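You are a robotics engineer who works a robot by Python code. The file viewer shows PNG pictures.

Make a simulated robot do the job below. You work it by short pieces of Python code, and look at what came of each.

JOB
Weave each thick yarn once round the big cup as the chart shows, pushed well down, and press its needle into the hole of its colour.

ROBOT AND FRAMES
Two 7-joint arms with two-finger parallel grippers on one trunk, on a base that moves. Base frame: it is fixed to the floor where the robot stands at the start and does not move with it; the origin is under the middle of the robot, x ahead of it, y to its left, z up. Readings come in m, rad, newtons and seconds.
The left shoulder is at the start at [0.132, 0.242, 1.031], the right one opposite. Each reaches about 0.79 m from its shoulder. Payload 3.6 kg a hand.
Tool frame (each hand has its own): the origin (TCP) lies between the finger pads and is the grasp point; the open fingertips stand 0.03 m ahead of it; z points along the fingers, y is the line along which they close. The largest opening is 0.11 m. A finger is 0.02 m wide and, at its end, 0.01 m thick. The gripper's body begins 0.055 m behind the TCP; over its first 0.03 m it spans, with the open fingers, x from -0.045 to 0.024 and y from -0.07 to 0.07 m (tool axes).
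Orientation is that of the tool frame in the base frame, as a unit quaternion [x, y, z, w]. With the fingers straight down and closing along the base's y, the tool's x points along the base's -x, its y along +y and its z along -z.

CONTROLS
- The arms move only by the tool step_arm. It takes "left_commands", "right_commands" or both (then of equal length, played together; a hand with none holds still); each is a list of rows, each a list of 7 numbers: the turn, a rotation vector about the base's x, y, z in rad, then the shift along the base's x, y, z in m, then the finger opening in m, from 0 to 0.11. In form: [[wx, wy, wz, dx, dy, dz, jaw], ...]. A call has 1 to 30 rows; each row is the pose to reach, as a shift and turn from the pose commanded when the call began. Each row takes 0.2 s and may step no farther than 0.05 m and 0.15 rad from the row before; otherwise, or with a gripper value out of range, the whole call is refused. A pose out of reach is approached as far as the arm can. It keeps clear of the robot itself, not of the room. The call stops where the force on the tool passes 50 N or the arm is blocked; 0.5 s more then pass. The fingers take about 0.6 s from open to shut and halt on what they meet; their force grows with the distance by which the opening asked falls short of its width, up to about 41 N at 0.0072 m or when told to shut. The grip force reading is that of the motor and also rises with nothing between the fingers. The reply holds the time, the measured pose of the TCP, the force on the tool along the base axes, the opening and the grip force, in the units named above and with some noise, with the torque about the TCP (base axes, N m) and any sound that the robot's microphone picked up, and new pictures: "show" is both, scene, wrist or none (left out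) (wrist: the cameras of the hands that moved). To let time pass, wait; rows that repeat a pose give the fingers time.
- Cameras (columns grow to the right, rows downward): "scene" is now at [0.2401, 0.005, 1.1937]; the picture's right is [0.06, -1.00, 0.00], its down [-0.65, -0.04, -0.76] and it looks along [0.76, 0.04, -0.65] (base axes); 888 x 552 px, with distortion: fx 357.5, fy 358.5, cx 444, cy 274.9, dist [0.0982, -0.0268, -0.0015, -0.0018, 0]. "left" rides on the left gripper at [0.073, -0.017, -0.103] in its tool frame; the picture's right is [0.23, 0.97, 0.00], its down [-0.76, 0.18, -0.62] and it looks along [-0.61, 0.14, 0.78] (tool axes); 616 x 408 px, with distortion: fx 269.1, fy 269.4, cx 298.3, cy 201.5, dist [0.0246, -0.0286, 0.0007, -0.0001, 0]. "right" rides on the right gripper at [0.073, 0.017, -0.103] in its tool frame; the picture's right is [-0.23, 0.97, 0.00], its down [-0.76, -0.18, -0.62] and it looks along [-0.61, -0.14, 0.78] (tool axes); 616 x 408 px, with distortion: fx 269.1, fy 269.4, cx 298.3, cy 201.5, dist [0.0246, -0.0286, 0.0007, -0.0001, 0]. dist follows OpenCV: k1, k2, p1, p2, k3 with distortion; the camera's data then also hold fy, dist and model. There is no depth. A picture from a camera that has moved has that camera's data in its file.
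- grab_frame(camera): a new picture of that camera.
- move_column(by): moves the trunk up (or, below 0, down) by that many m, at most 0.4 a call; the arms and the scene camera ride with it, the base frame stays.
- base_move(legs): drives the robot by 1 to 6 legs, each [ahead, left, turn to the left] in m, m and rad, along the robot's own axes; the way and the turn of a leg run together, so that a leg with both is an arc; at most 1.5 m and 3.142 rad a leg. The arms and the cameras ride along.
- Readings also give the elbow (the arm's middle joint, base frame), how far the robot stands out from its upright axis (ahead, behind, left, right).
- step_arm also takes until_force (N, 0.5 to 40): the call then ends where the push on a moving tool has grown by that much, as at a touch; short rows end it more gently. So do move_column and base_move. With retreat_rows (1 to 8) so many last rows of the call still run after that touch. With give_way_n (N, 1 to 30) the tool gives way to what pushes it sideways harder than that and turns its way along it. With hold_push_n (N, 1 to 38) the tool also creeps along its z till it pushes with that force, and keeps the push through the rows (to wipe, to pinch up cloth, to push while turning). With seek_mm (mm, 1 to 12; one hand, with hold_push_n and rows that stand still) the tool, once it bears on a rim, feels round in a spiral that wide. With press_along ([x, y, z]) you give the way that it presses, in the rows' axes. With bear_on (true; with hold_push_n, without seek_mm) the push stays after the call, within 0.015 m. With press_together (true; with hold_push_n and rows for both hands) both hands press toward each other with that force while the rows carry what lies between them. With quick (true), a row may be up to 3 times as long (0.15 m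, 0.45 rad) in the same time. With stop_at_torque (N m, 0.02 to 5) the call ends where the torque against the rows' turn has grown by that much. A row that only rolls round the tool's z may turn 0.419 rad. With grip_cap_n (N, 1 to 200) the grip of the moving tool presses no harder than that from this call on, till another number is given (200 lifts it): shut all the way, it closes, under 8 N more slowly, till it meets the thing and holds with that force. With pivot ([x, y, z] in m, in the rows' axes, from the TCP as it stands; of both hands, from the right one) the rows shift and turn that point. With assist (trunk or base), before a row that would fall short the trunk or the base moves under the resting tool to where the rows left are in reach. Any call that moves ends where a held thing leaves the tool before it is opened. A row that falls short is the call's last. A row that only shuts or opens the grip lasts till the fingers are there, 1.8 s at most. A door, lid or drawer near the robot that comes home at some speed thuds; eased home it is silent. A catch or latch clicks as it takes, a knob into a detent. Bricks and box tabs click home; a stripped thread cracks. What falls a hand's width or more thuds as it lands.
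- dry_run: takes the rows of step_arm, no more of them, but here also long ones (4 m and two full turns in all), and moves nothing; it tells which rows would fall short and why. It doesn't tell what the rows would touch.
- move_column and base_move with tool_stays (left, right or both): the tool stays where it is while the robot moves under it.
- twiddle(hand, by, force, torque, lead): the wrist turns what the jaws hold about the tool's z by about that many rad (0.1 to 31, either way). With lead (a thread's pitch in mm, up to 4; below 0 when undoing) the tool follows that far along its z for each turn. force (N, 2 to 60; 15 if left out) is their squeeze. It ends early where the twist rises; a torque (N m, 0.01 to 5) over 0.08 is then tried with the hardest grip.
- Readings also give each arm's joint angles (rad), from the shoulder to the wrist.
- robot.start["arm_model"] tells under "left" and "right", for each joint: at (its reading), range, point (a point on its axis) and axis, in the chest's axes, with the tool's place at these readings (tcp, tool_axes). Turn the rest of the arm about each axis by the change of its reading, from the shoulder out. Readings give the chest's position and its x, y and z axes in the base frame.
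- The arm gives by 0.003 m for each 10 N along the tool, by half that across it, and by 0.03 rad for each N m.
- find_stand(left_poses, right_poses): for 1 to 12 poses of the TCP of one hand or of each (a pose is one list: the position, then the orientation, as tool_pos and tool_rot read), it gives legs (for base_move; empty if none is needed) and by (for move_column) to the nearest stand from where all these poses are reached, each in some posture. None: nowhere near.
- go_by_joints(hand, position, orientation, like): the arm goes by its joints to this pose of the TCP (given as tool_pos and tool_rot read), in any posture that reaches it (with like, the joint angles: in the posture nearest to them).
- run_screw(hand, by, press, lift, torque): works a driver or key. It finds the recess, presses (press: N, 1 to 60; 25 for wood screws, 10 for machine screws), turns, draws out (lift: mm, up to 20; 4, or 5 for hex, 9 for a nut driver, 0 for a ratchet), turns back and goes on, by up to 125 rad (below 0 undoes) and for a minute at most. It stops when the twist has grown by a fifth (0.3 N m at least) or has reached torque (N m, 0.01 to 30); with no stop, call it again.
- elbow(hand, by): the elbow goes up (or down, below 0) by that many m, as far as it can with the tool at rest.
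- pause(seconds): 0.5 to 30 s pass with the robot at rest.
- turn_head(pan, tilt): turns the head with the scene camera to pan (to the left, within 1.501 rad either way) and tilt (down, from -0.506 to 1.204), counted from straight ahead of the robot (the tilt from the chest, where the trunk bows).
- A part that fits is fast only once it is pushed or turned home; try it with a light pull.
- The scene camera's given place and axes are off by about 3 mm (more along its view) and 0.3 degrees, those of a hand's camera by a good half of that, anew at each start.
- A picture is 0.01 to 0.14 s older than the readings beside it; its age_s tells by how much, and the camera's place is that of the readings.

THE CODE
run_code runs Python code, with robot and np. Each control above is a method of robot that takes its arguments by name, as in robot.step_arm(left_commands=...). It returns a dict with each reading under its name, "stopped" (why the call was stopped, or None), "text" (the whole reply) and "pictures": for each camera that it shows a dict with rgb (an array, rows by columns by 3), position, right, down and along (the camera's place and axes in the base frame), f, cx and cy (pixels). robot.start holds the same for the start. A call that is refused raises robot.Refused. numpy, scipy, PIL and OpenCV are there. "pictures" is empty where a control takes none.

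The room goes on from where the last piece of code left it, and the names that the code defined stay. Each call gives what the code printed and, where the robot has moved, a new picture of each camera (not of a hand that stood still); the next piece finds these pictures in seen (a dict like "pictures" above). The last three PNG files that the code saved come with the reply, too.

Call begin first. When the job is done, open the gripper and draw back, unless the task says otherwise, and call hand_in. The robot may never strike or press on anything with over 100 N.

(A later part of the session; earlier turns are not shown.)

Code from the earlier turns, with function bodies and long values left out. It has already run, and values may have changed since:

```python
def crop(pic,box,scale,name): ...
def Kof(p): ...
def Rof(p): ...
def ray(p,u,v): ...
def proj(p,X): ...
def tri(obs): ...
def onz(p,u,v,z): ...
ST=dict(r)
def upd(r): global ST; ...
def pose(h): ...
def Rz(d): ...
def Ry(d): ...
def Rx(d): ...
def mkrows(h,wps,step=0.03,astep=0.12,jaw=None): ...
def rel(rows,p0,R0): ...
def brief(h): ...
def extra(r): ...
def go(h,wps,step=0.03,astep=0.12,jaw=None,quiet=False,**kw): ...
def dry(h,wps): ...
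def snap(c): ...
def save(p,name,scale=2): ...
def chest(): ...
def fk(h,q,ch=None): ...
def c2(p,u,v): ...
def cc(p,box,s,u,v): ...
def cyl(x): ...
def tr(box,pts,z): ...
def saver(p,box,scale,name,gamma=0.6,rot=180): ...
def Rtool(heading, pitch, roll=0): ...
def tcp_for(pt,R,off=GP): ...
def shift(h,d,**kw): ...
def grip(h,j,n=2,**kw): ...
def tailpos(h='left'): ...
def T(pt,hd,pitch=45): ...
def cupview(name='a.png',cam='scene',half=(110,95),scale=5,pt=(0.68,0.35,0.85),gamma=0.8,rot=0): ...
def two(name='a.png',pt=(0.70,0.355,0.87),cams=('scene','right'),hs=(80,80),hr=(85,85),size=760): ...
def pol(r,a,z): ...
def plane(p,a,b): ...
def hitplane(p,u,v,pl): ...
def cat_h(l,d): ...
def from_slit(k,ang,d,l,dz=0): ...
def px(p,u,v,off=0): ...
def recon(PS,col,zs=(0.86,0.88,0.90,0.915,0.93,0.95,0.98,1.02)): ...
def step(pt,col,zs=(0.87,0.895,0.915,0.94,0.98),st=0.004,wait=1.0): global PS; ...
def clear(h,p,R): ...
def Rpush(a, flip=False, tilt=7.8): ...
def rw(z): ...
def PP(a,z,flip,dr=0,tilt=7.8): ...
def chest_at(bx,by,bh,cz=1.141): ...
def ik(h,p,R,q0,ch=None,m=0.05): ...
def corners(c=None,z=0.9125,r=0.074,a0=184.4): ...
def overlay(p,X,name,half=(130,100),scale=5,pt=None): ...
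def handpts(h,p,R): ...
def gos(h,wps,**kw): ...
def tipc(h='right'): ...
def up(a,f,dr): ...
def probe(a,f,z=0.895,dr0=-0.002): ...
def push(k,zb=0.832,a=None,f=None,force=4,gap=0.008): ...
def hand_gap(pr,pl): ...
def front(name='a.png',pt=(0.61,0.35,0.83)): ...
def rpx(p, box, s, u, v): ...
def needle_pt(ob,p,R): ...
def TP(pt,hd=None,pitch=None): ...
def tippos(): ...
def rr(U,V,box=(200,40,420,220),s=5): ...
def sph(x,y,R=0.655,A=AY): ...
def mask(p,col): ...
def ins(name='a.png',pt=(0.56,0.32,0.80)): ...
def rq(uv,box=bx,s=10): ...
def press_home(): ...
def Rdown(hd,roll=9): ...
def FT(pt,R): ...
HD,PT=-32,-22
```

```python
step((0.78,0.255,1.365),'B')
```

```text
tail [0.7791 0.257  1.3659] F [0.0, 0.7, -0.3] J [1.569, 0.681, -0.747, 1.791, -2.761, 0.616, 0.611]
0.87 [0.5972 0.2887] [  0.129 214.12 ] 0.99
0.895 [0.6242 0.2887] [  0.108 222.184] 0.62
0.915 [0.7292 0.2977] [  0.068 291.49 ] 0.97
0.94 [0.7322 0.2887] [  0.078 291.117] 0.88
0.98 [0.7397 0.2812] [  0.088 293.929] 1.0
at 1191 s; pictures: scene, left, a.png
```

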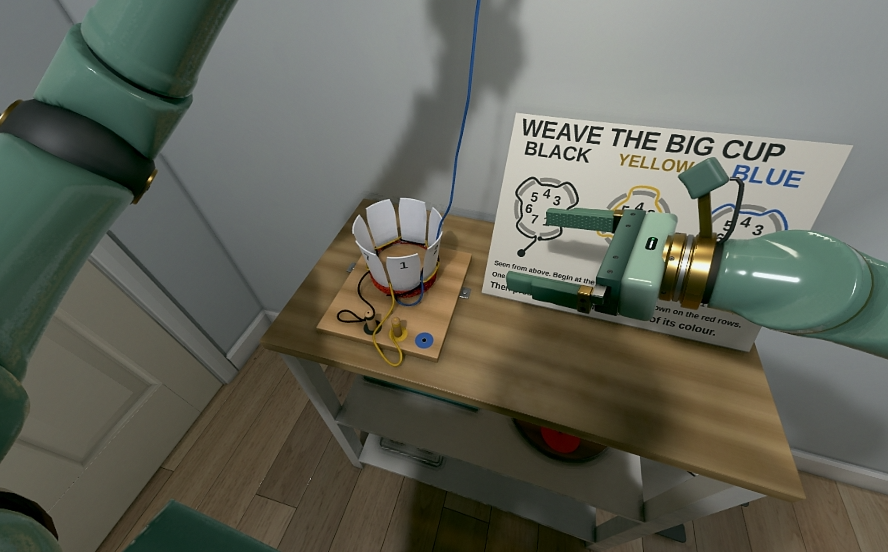

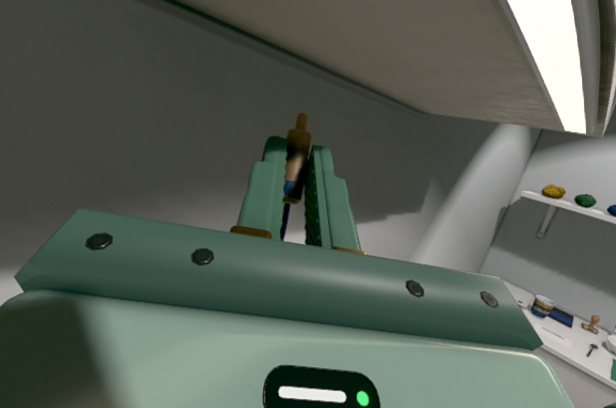

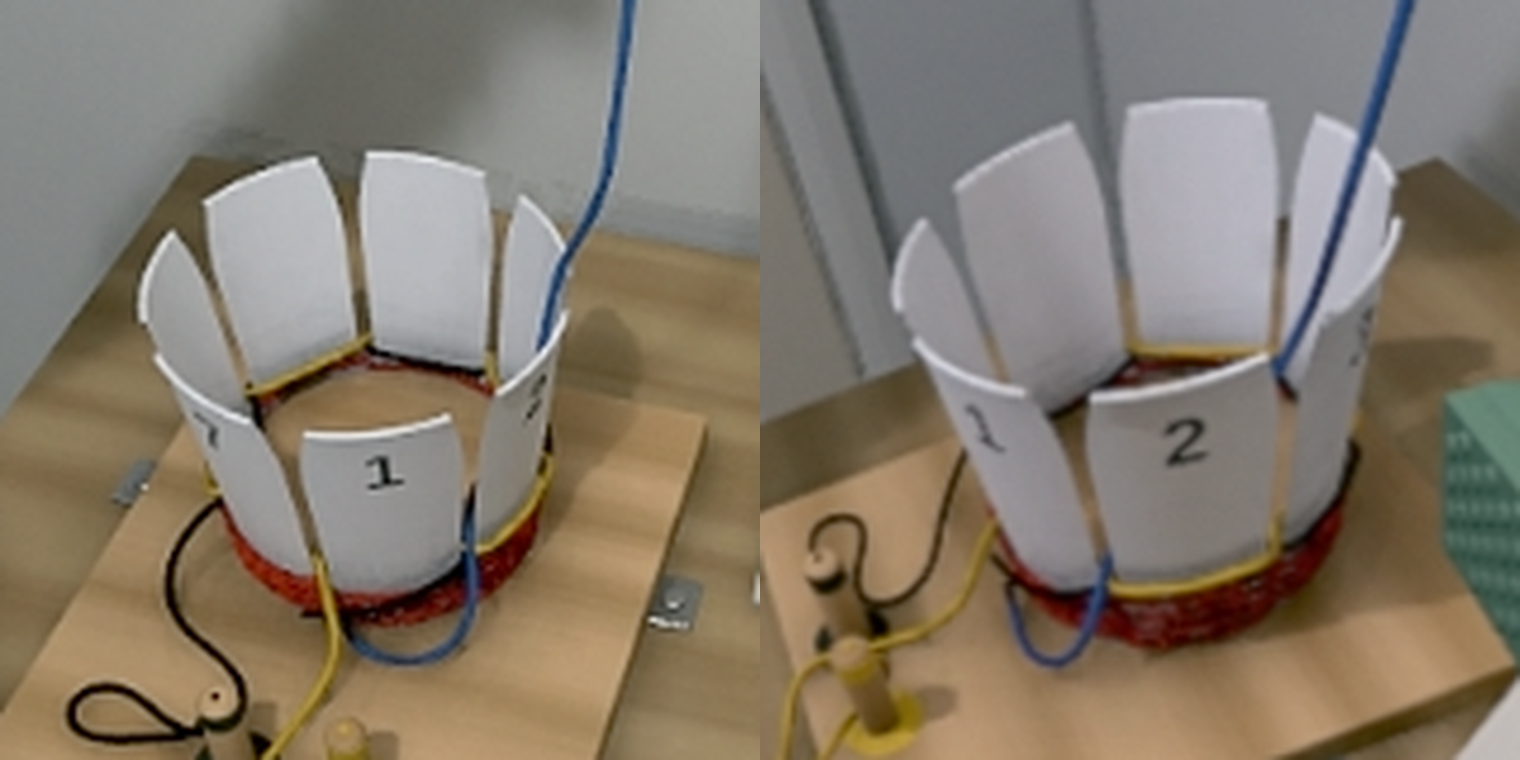

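```python
HD,PT=-42,-15
step((0.78,0.19,1.345),'B');step((0.80,0.18,1.295),'B')
```

```text
tail [0.7816 0.1894 1.3454] F [1.3, 0.4, 0.7] J [1.679, 0.625, -0.92, 1.703, -2.477, 0.527, 0.51]
0.87 [0.5972 0.2887] [  0.129 214.12 ] 0.96
0.895 [0.6242 0.2887] [  0.108 222.184] 0.6
0.915 [0.7292 0.2857] [  0.08  288.321] 1.0
0.94 [0.7337 0.2632] [  0.102 286.753] 0.99
0.98 [0.7457 0.2497] [  0.119 290.415] 1.0
tail [0.7991 0.179  1.294 ] F [-0.3, -0.4, 0.1] J [1.545, 0.585, -0.897, 1.689, -2.55, 0.452, 0.51]
0.87 [0.7562 0.2722] [  0.103 300.296] 1.0
0.895 [0.7277 0.2632] [  0.101 283.485] 1.0
0.915 [0.7322 0.2332] [  0.131 282.339] 1.0
0.94 [0.7697 0.2302] [  0.146 296.565] 1.0
0.98 [0.7757 0.2212] [  0.157 297.054] 0.74
at 1201 s; pictures: scene, left, a.png
```

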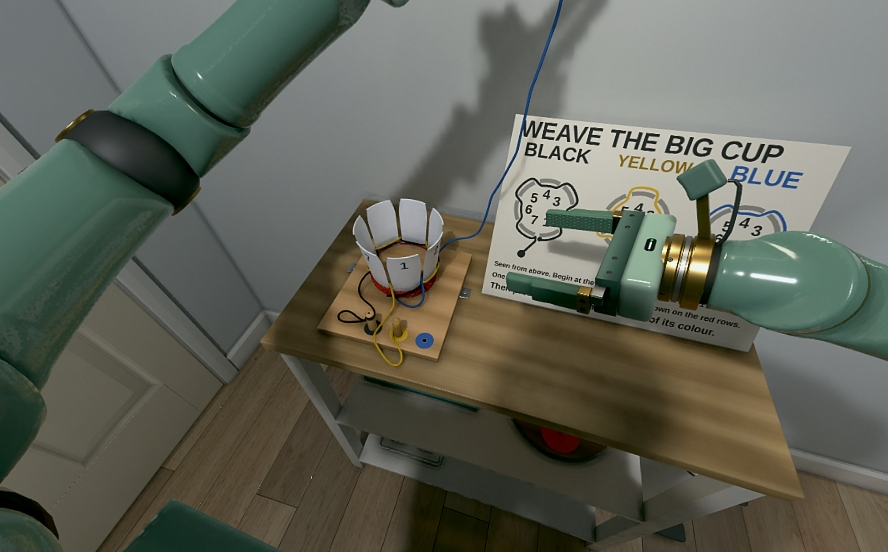

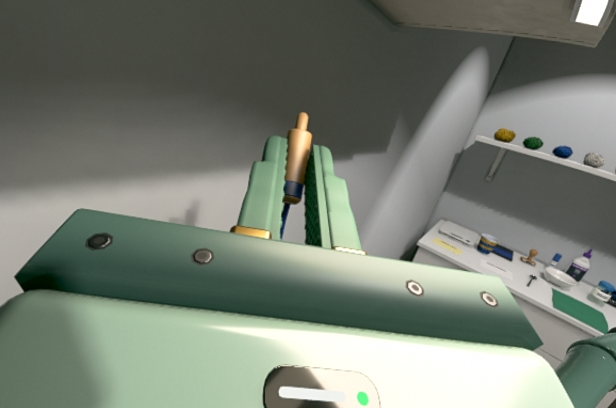

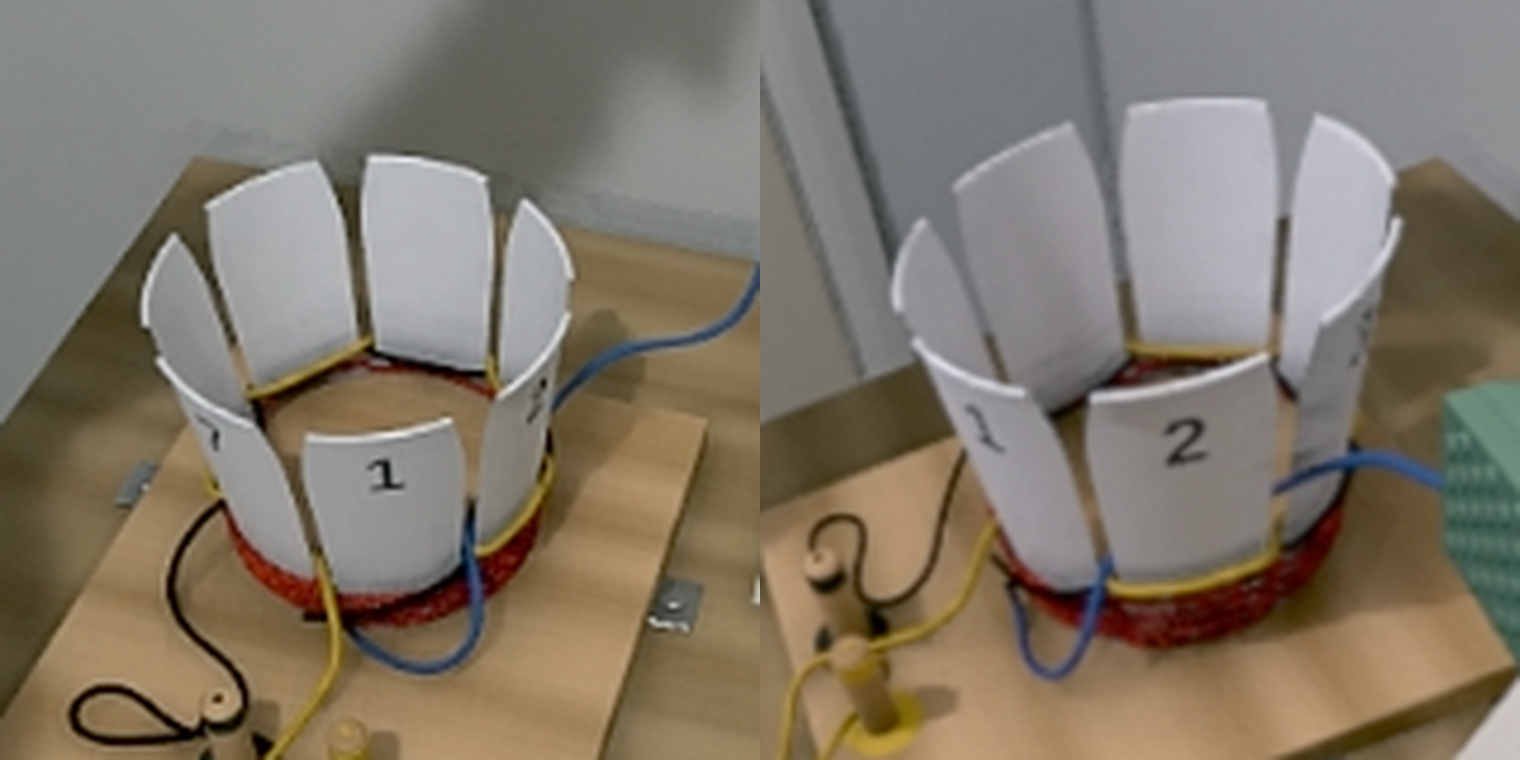

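```python
HD,PT=-25,-10
gos('left',[T((0.835,0.26,1.285),-32,-12)],step=0.005,quiet=True)
step((0.825,0.345,1.29),'B')
```

```text
tail [0.8259 0.3446 1.2888] F [0.4, 0.0, -0.4] J [1.573, 0.88, -0.895, 1.689, -2.519, 0.541, 0.497]
0.87 [0.7382 0.2917] [  0.077 296.068] 1.0
0.895 [0.7922 0.3202] [  0.097 335.019] 1.0
0.915 [0.7952 0.3217] [  0.099 336.536] 0.96
0.94 [0.7967 0.3232] [  0.1   337.667] 0.97
0.98 [0.8057 0.3292] [  0.106 342.501] 1.0
at 1211 s; pictures: scene, left, a.png
```

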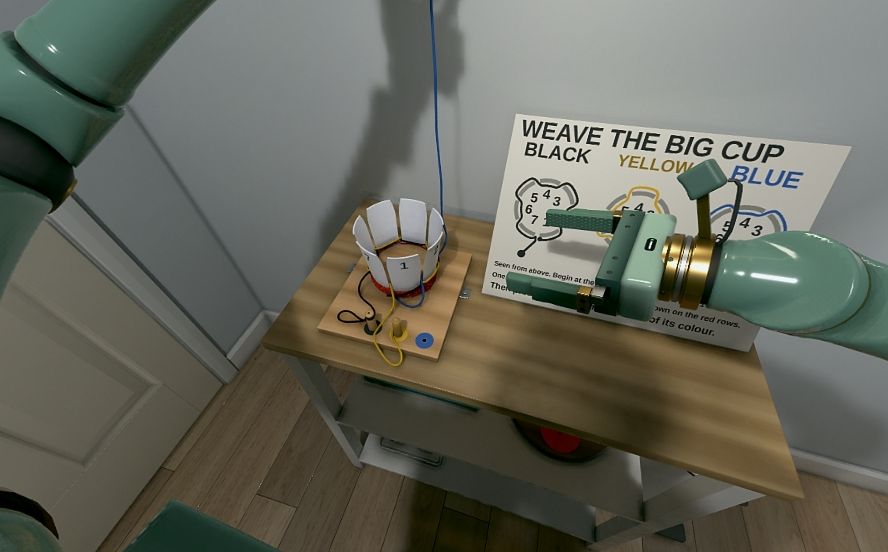

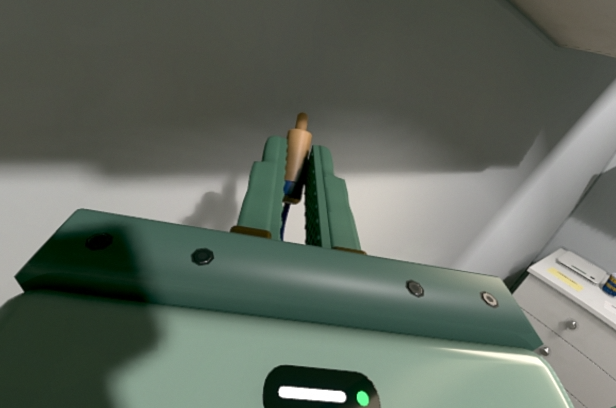

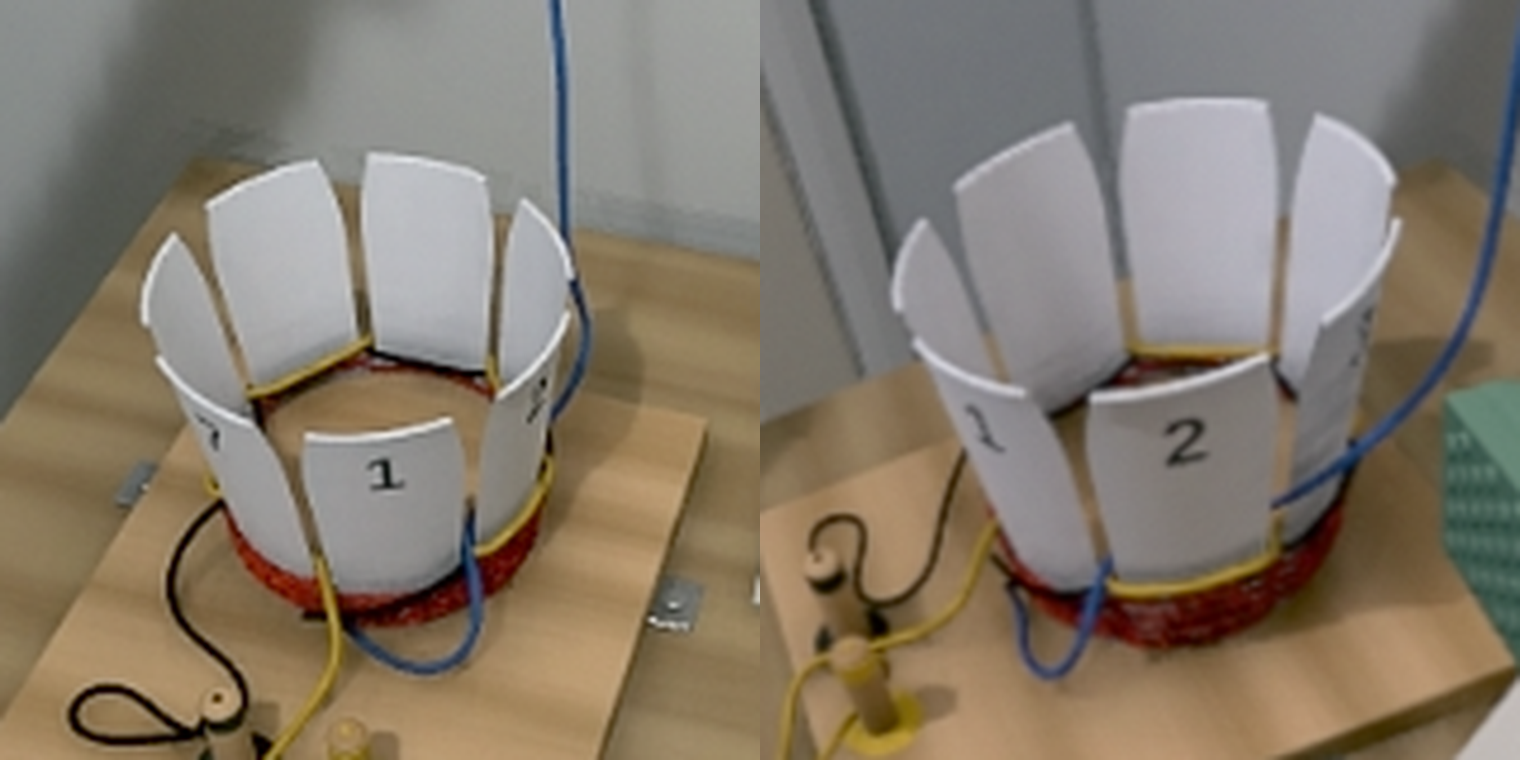

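```python
step((0.78,0.36,1.292),'B')
```

```text
tail [0.779  0.3607 1.2935] F [0.1, 0.0, 0.3] J [1.524, 1.016, -0.831, 1.873, -2.52, 0.607, 0.539]
0.87 [0.7457 0.2977] [  0.076 303.166] 1.0
0.895 [0.6257 0.2902] [  0.106 222.128] 0.63
0.915 [0.7742 0.3352] [  0.075 339.624] 0.92
0.94 [0.7712 0.3322] [  0.073 336.595] 1.0
0.98 [0.7742 0.3412] [  0.073 344.055] 1.0
at 1215 s; pictures: scene, left, a.png
```

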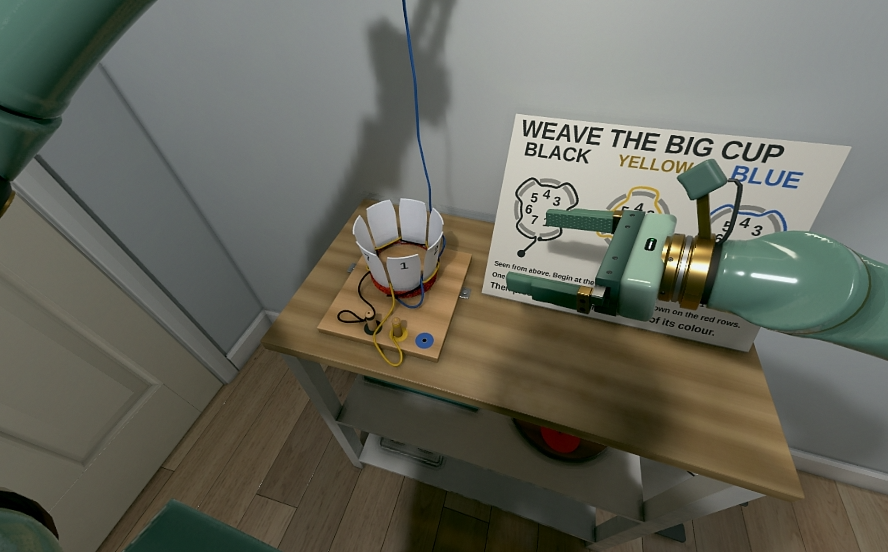

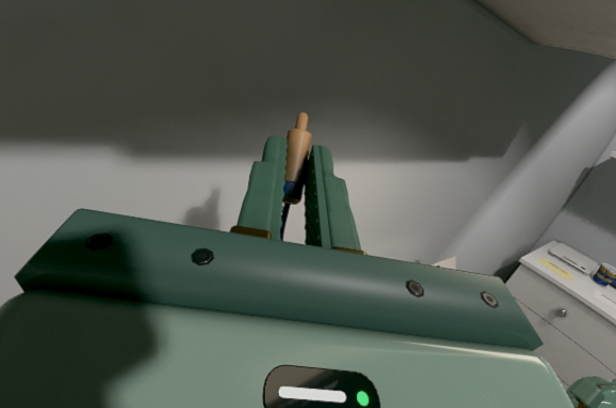

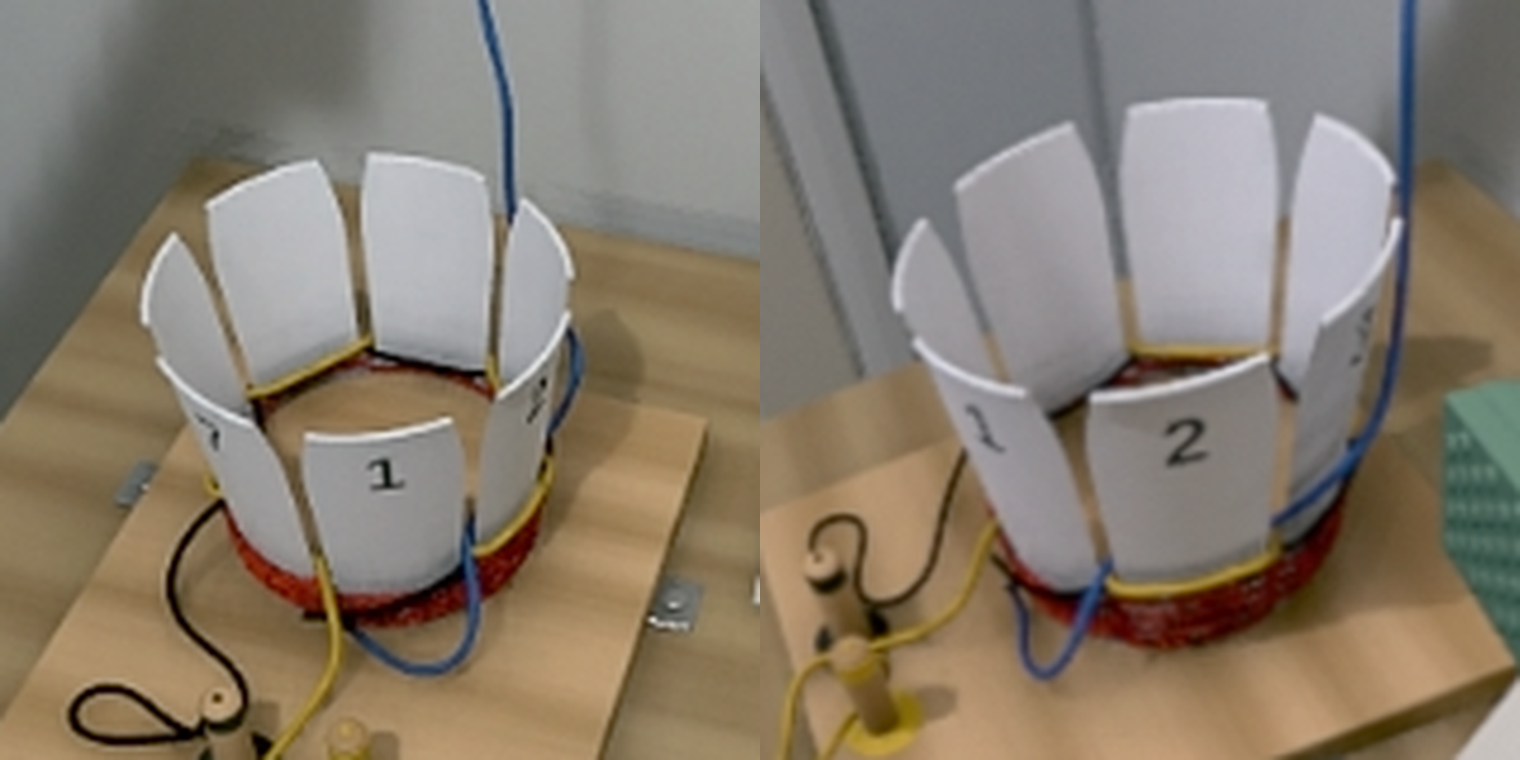

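```python
step((0.73,0.385,1.29),'B');step((0.72,0.415,1.255),'B')
```

```text
tail [0.7296 0.3846 1.288 ] F [0.2, -0.1, 0.1] J [1.463, 1.204, -0.78, 2.04, -2.485, 0.579, 0.632]
0.87 [0.6347 0.2962] [  0.095 223.084] 0.78
0.895 [0.6002 0.2752] [  0.135 219.588] 0.6
0.915 [0.7637 0.3457] [  0.061 345.399] 0.95
0.94 [0.7547 0.3472] [  0.052 344.505] 0.98
0.98 [0.7502 0.3562] [  0.046 353.797] 1.0
tail [0.7205 0.4167 1.2566] F [0.3, -0.5, -0.1] J [1.297, 1.335, -0.728, 2.068, -2.47, 0.4, 0.726]
0.87 [0.6347 0.2962] [  0.095 223.084] 0.74
0.895 [0.7532 0.3532] [  0.05  350.727] 0.72
0.915 [0.7457 0.3577] [  0.042 355.179] 0.94
0.94 [0.7412 0.3697] [ 0.038 12.938] 0.96
0.98 [0.7382 0.3832] [ 0.04  32.905] 1.0
at 1224 s; pictures: scene, left, a.png
```

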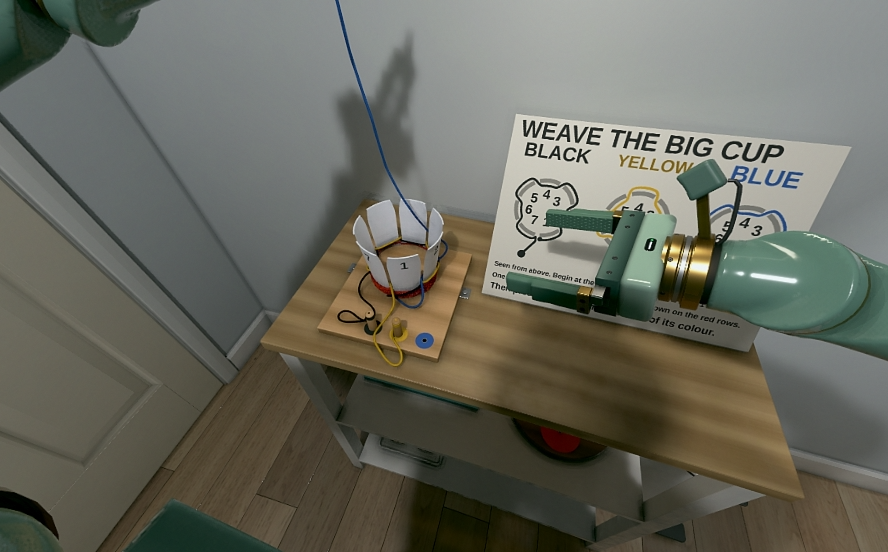

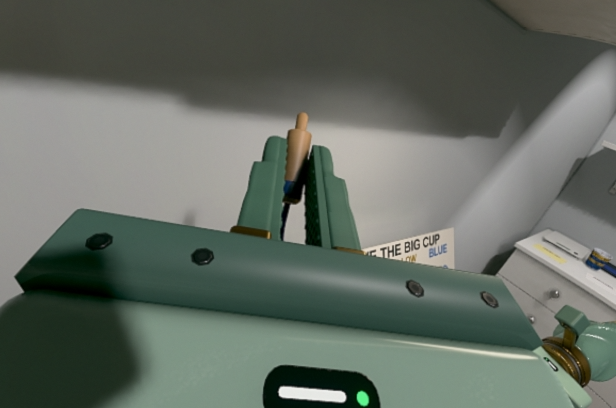

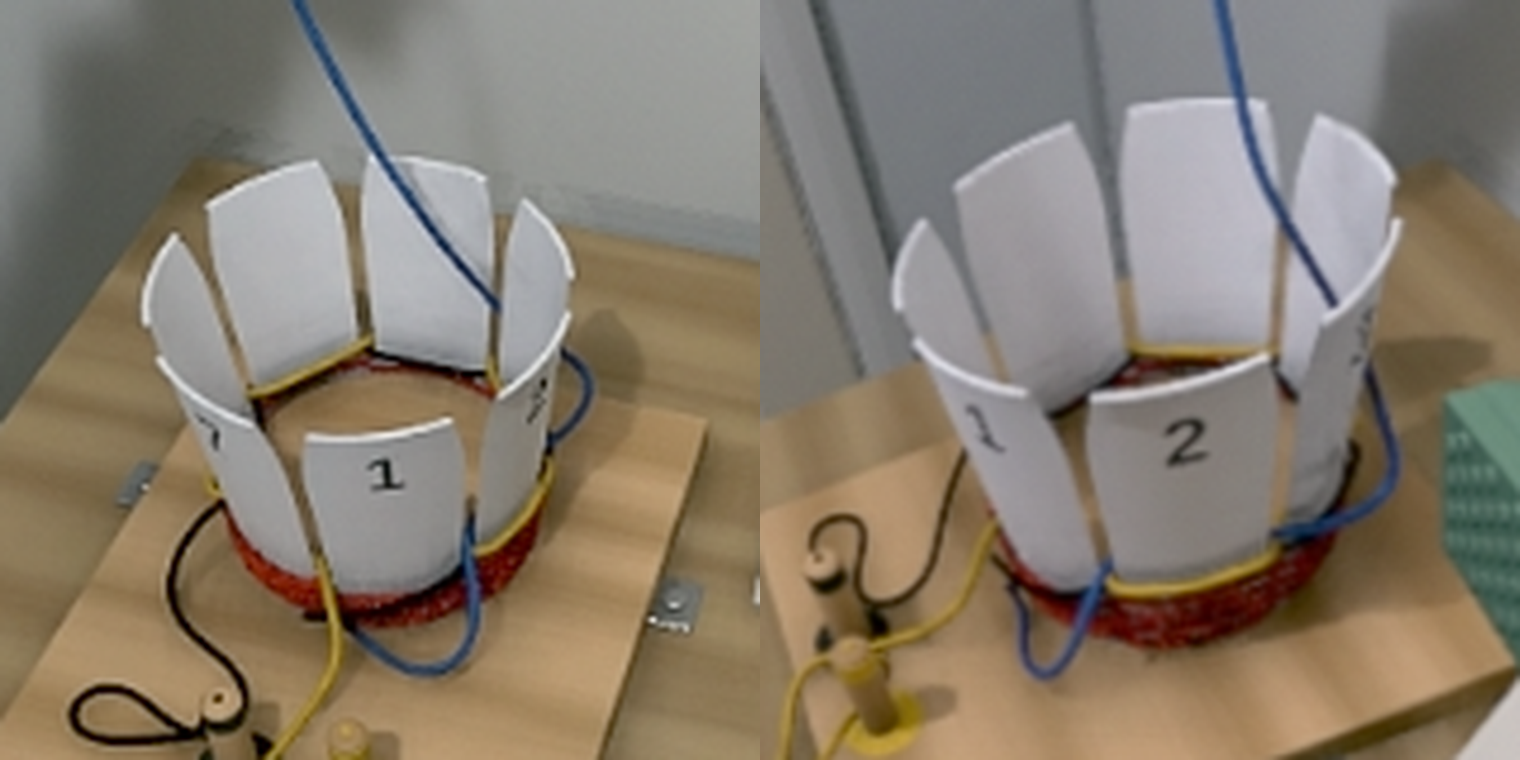

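```python
HD,PT=-10,10
step((0.735,0.475,1.215),'B')
```

```text
tail [0.735  0.4721 1.2158] F [0.5, -0.1, 0.2] J [1.477, 1.318, -0.834, 2.002, -2.421, 0.932, 0.424]
0.87 [0.7487 0.3817] [ 0.049 24.734] 0.96
0.895 [0.7367 0.3922] [ 0.045 43.647] 0.94
0.915 [0.7397 0.4042] [ 0.056 50.458] 0.95
0.94 [0.7442 0.4177] [ 0.069 54.703] 1.0
0.98 [0.7427 0.4297] [ 0.079 60.662] 0.79
at 1229 s; pictures: scene, left, a.png
```

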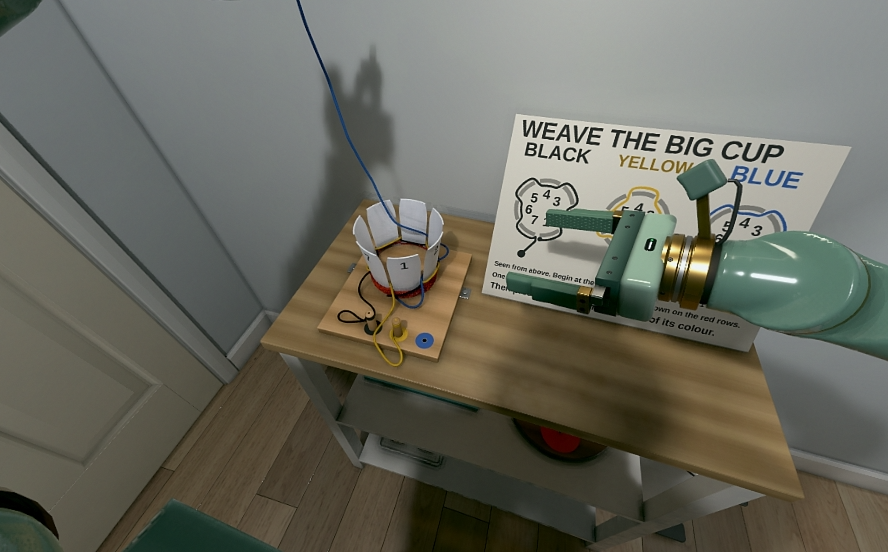

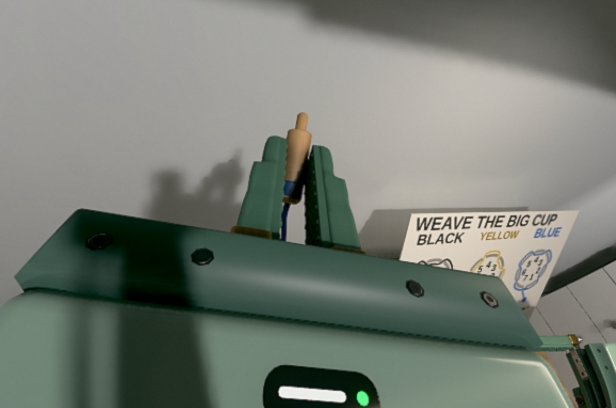

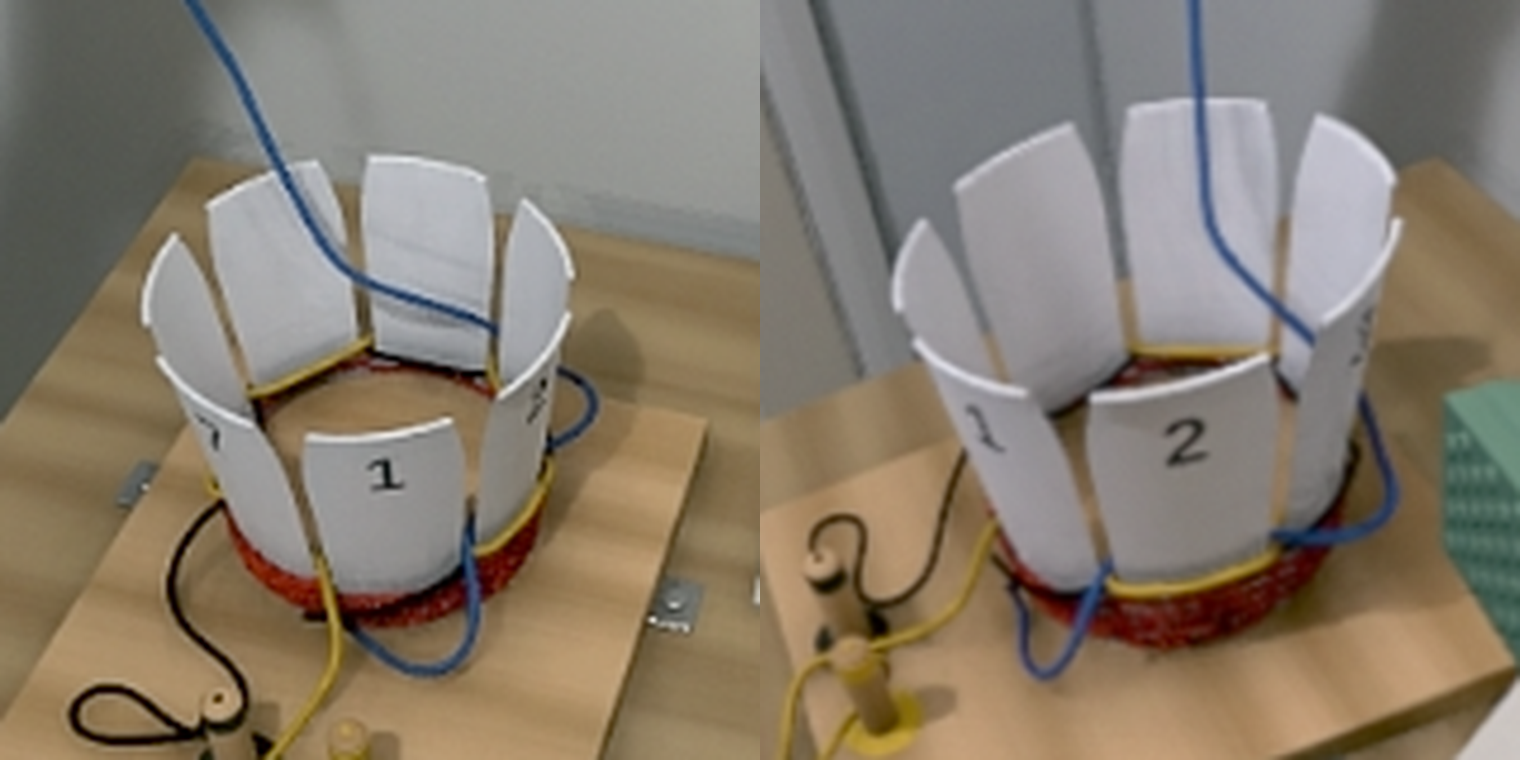

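```python
step((0.79,0.45,1.218),'B')
```

```text
tail [0.791  0.4514 1.2171] F [0.0, 0.4, -0.3] J [1.585, 1.127, -0.93, 1.824, -2.489, 0.967, 0.367]
0.87 [0.7532 0.3757] [ 0.051 16.484] 1.0
0.895 [0.7502 0.3967] [ 0.058 37.659] 0.84
0.915 [0.7592 0.4027] [ 0.069 37.036] 0.98
0.94 [0.7697 0.4102] [ 0.082 36.8  ] 1.0
0.98 [0.6197 0.2467] [  0.142 233.573] 0.12
at 1234 s; pictures: scene, left, a.png
```

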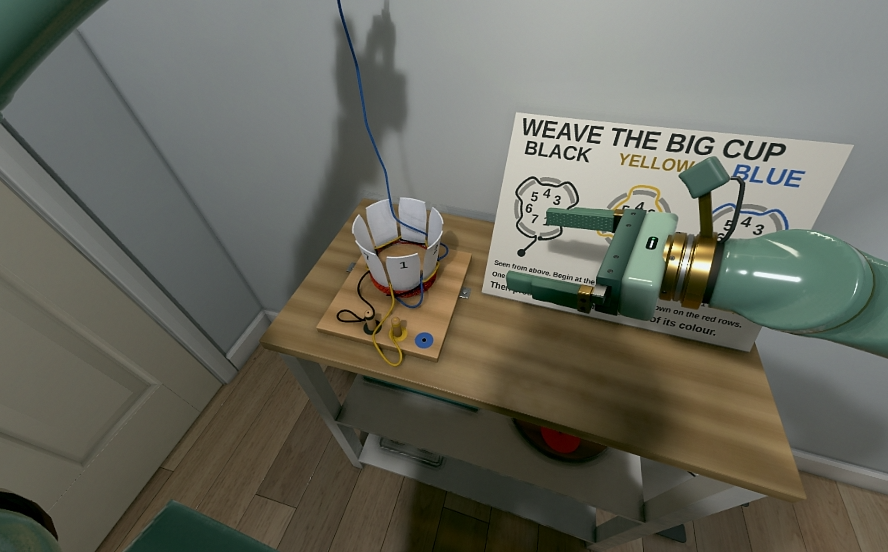

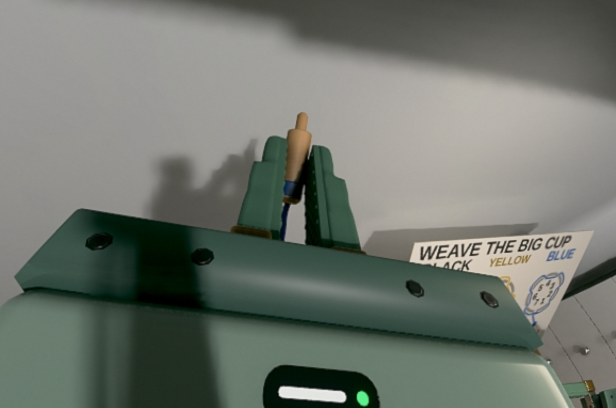

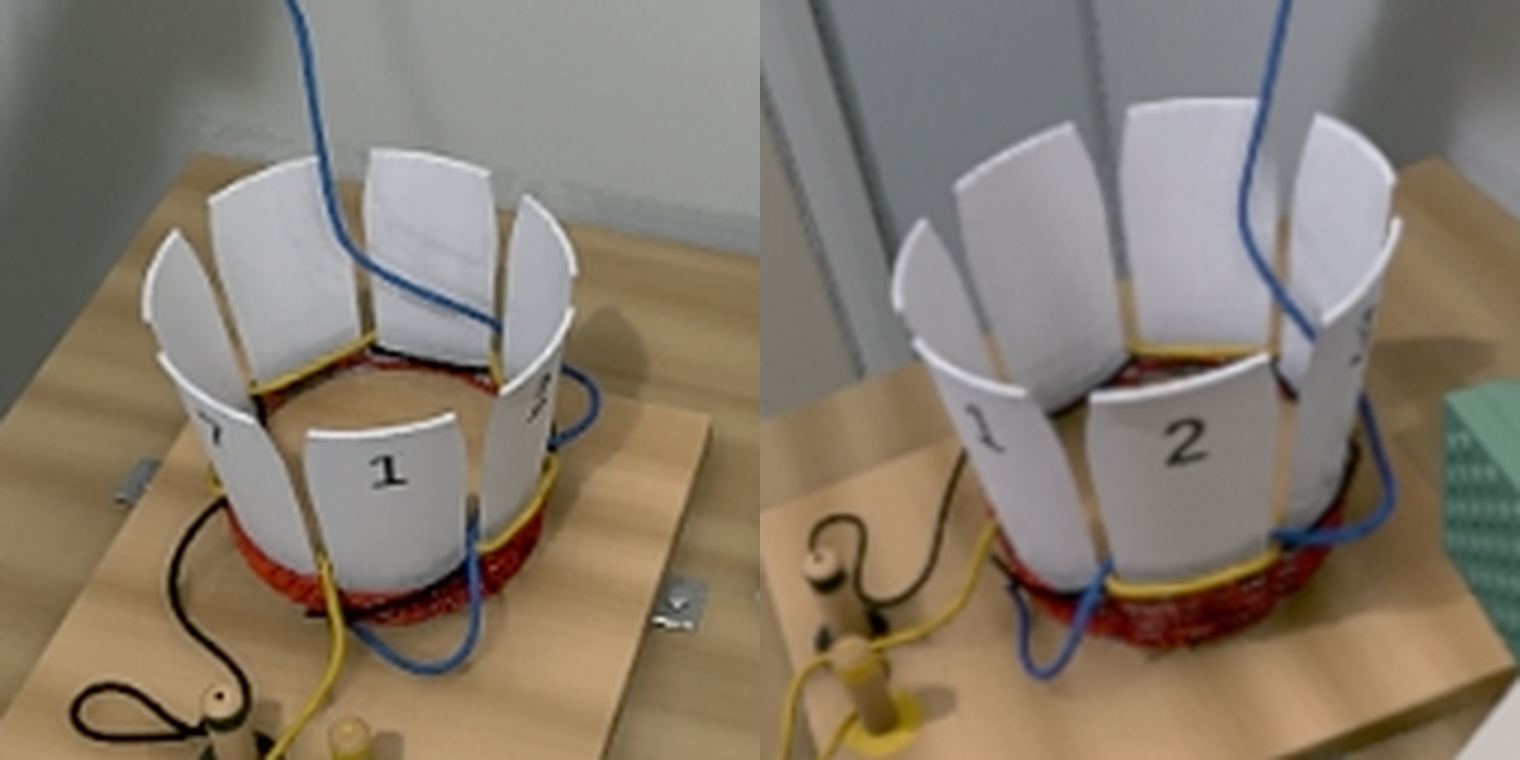

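```python
step((0.835,0.43,1.22),'B')
```

```text
tail [0.8331 0.4298 1.2183] F [0.8, 0.0, -1.1] J [1.616, 0.965, -0.955, 1.656, -2.536, 0.958, 0.332]
0.87 [0.7622 0.3697] [0.059 8.337] 0.94
0.895 [0.7637 0.3907] [ 0.066 26.372] 0.89
0.915 [0.7772 0.3982] [ 0.082 26.878] 1.0
0.94 [0.7922 0.3997] [ 0.096 23.629] 1.0
0.98 [0.6332 0.2842] [  0.105 227.322] 0.11
at 1238 s; pictures: scene, left, a.png
```

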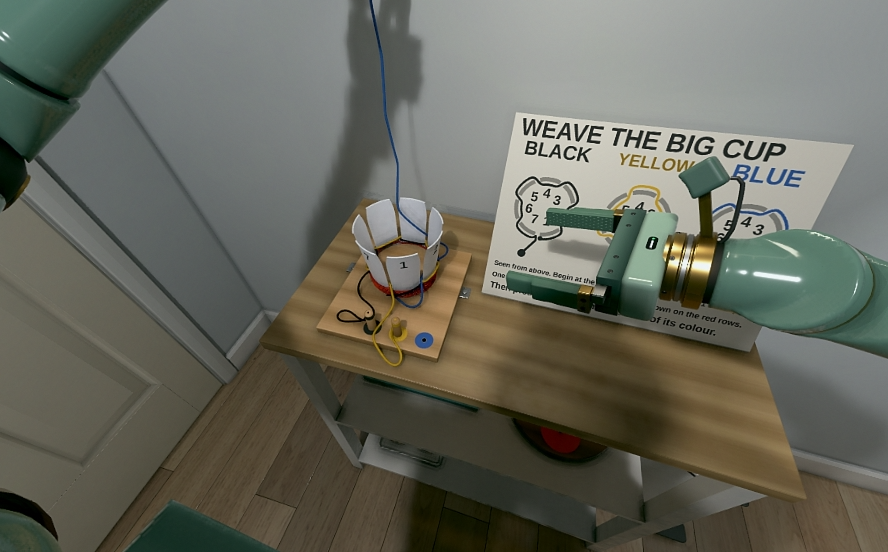

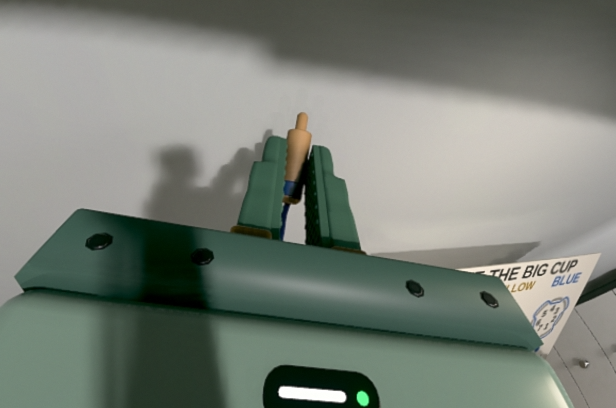

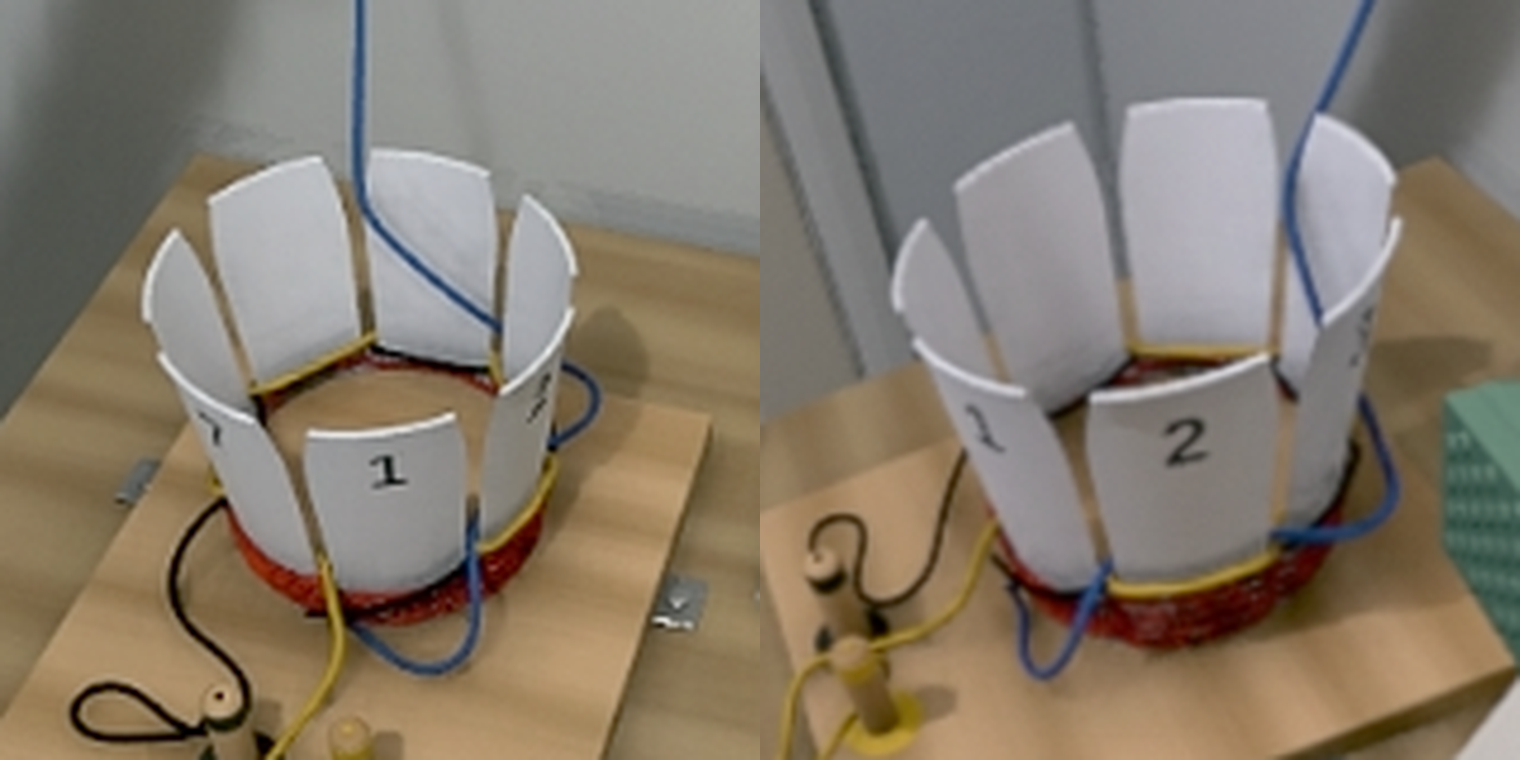

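```python
HD,PT=0,18
step((0.835,0.50,1.17),'B')
HD,PT=10,25
step((0.80,0.59,1.08),'B')
```

```text
tail [0.8345 0.5004 1.1713] F [0.0, 0.2, -0.4] J [1.597, 1.026, -0.993, 1.599, -2.592, 1.075, 0.326]
0.87 [0.7622 0.3967] [ 0.068 31.47 ] 0.88
0.895 [0.7937 0.4282] [ 0.112 36.819] 1.0
0.915 [0.8087 0.4417] [ 0.132 37.608] 1.0
0.94 [0.8132 0.4552] [ 0.144 40.774] 1.0
0.98 [0.6317 0.2812] [  0.108 227.816] 0.14
tail [0.8    0.5894 1.0805] F [0.7, 0.0, -0.3] J [1.421, 1.206, -1.016, 1.63, -2.62, 1.023, 0.452]
0.87 [0.7622 0.3952] [ 0.067 30.379] 0.84
0.895 [0.6257 0.2902] [  0.106 222.128] 0.62
0.915 [0.6017 0.2797] [  0.131 218.489] 0.71
0.94 [0.6647 0.2662] [  0.103 247.423] 0.24
0.98 [0.6197 0.2452] [  0.144 233.929] 0.16
at 1252 s; pictures: scene, left, a.png
```

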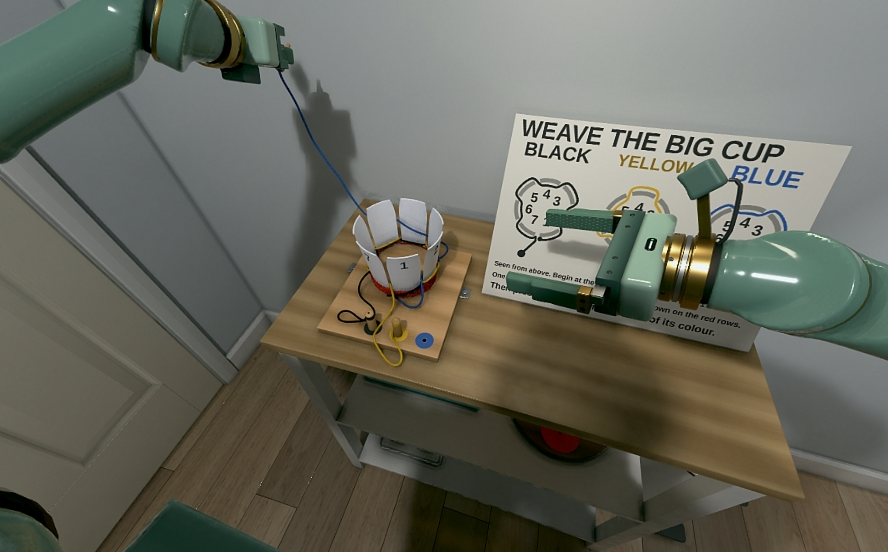

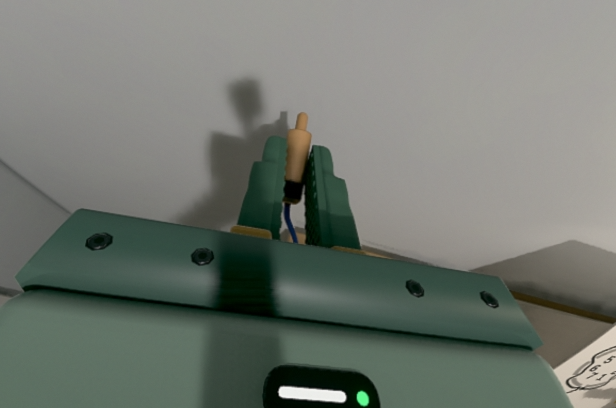

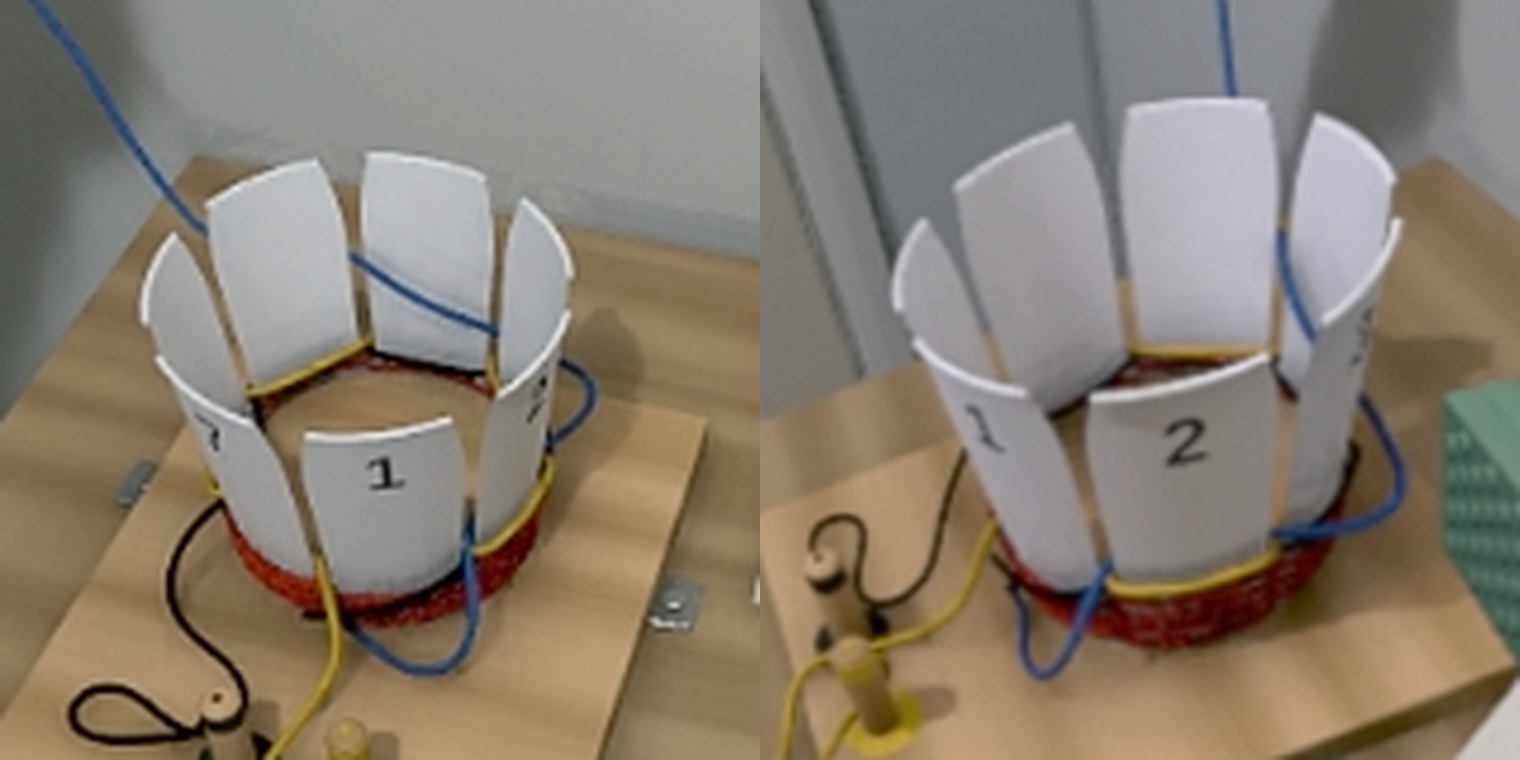

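```python
p=snap('scene');print('floor corner',onz(p,265,312,0.0),onz(p,232,382,0.0),onz(p,60,545,0.0))
w=[T((0.785,0.65,0.97),20,35),T((0.775,0.69,0.82),28,42),T((0.772,0.85,0.79),35,42)]
print(dry('left',w))
gos('left',w[:2],step=0.008,quiet=True);HD,PT=35,42
gos('left',[w[2]],step=0.004,until_force=2.0)
upd(robot.pause(seconds=1));print(tailpos(),ST['left_mean force']);PS=two()
```

```text
floor corner [0.9123 1.1851 0.    ] [ 0.6113  1.0882 -0.    ] [0.083 1.183 0.   ]
left hand would fall short: row 3 (row 3: the arm is stretched; short by 0.055 m and 0.052 rad; the last pose is in reach with the trunk moved by -0.2 m; with assist the robot looks for a place from which the rows are in reach)
NOT MOVED: left hand would fall short: row 1 (row 1: the arm is stretched; short by 0.049 m and 0.035 rad; the last pose is in reach with the trunk moved by -0.2 m; with assist the robot looks for a place from which the rows are in reach)
Traceback (most recent call last):
  File "code180", line 5, in <module>
    gos('left',[w[2]],step=0.004,until_force=2.0)
    ~~~^^^^^^^^^^^^^^^^^^^^^^^^^^^^^^^^^^^^^^^^^^
  File "code70", line 11, in gos
    if r is None: raise RuntimeError('move refused by own check')
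                  ^^^^^^^^^^^^^^^^^^^^^^^^^^^^^^^^^^^^^^^^^^^^^^^
RuntimeError: move refused by own check
at 1260 s; pictures: scene, left
```

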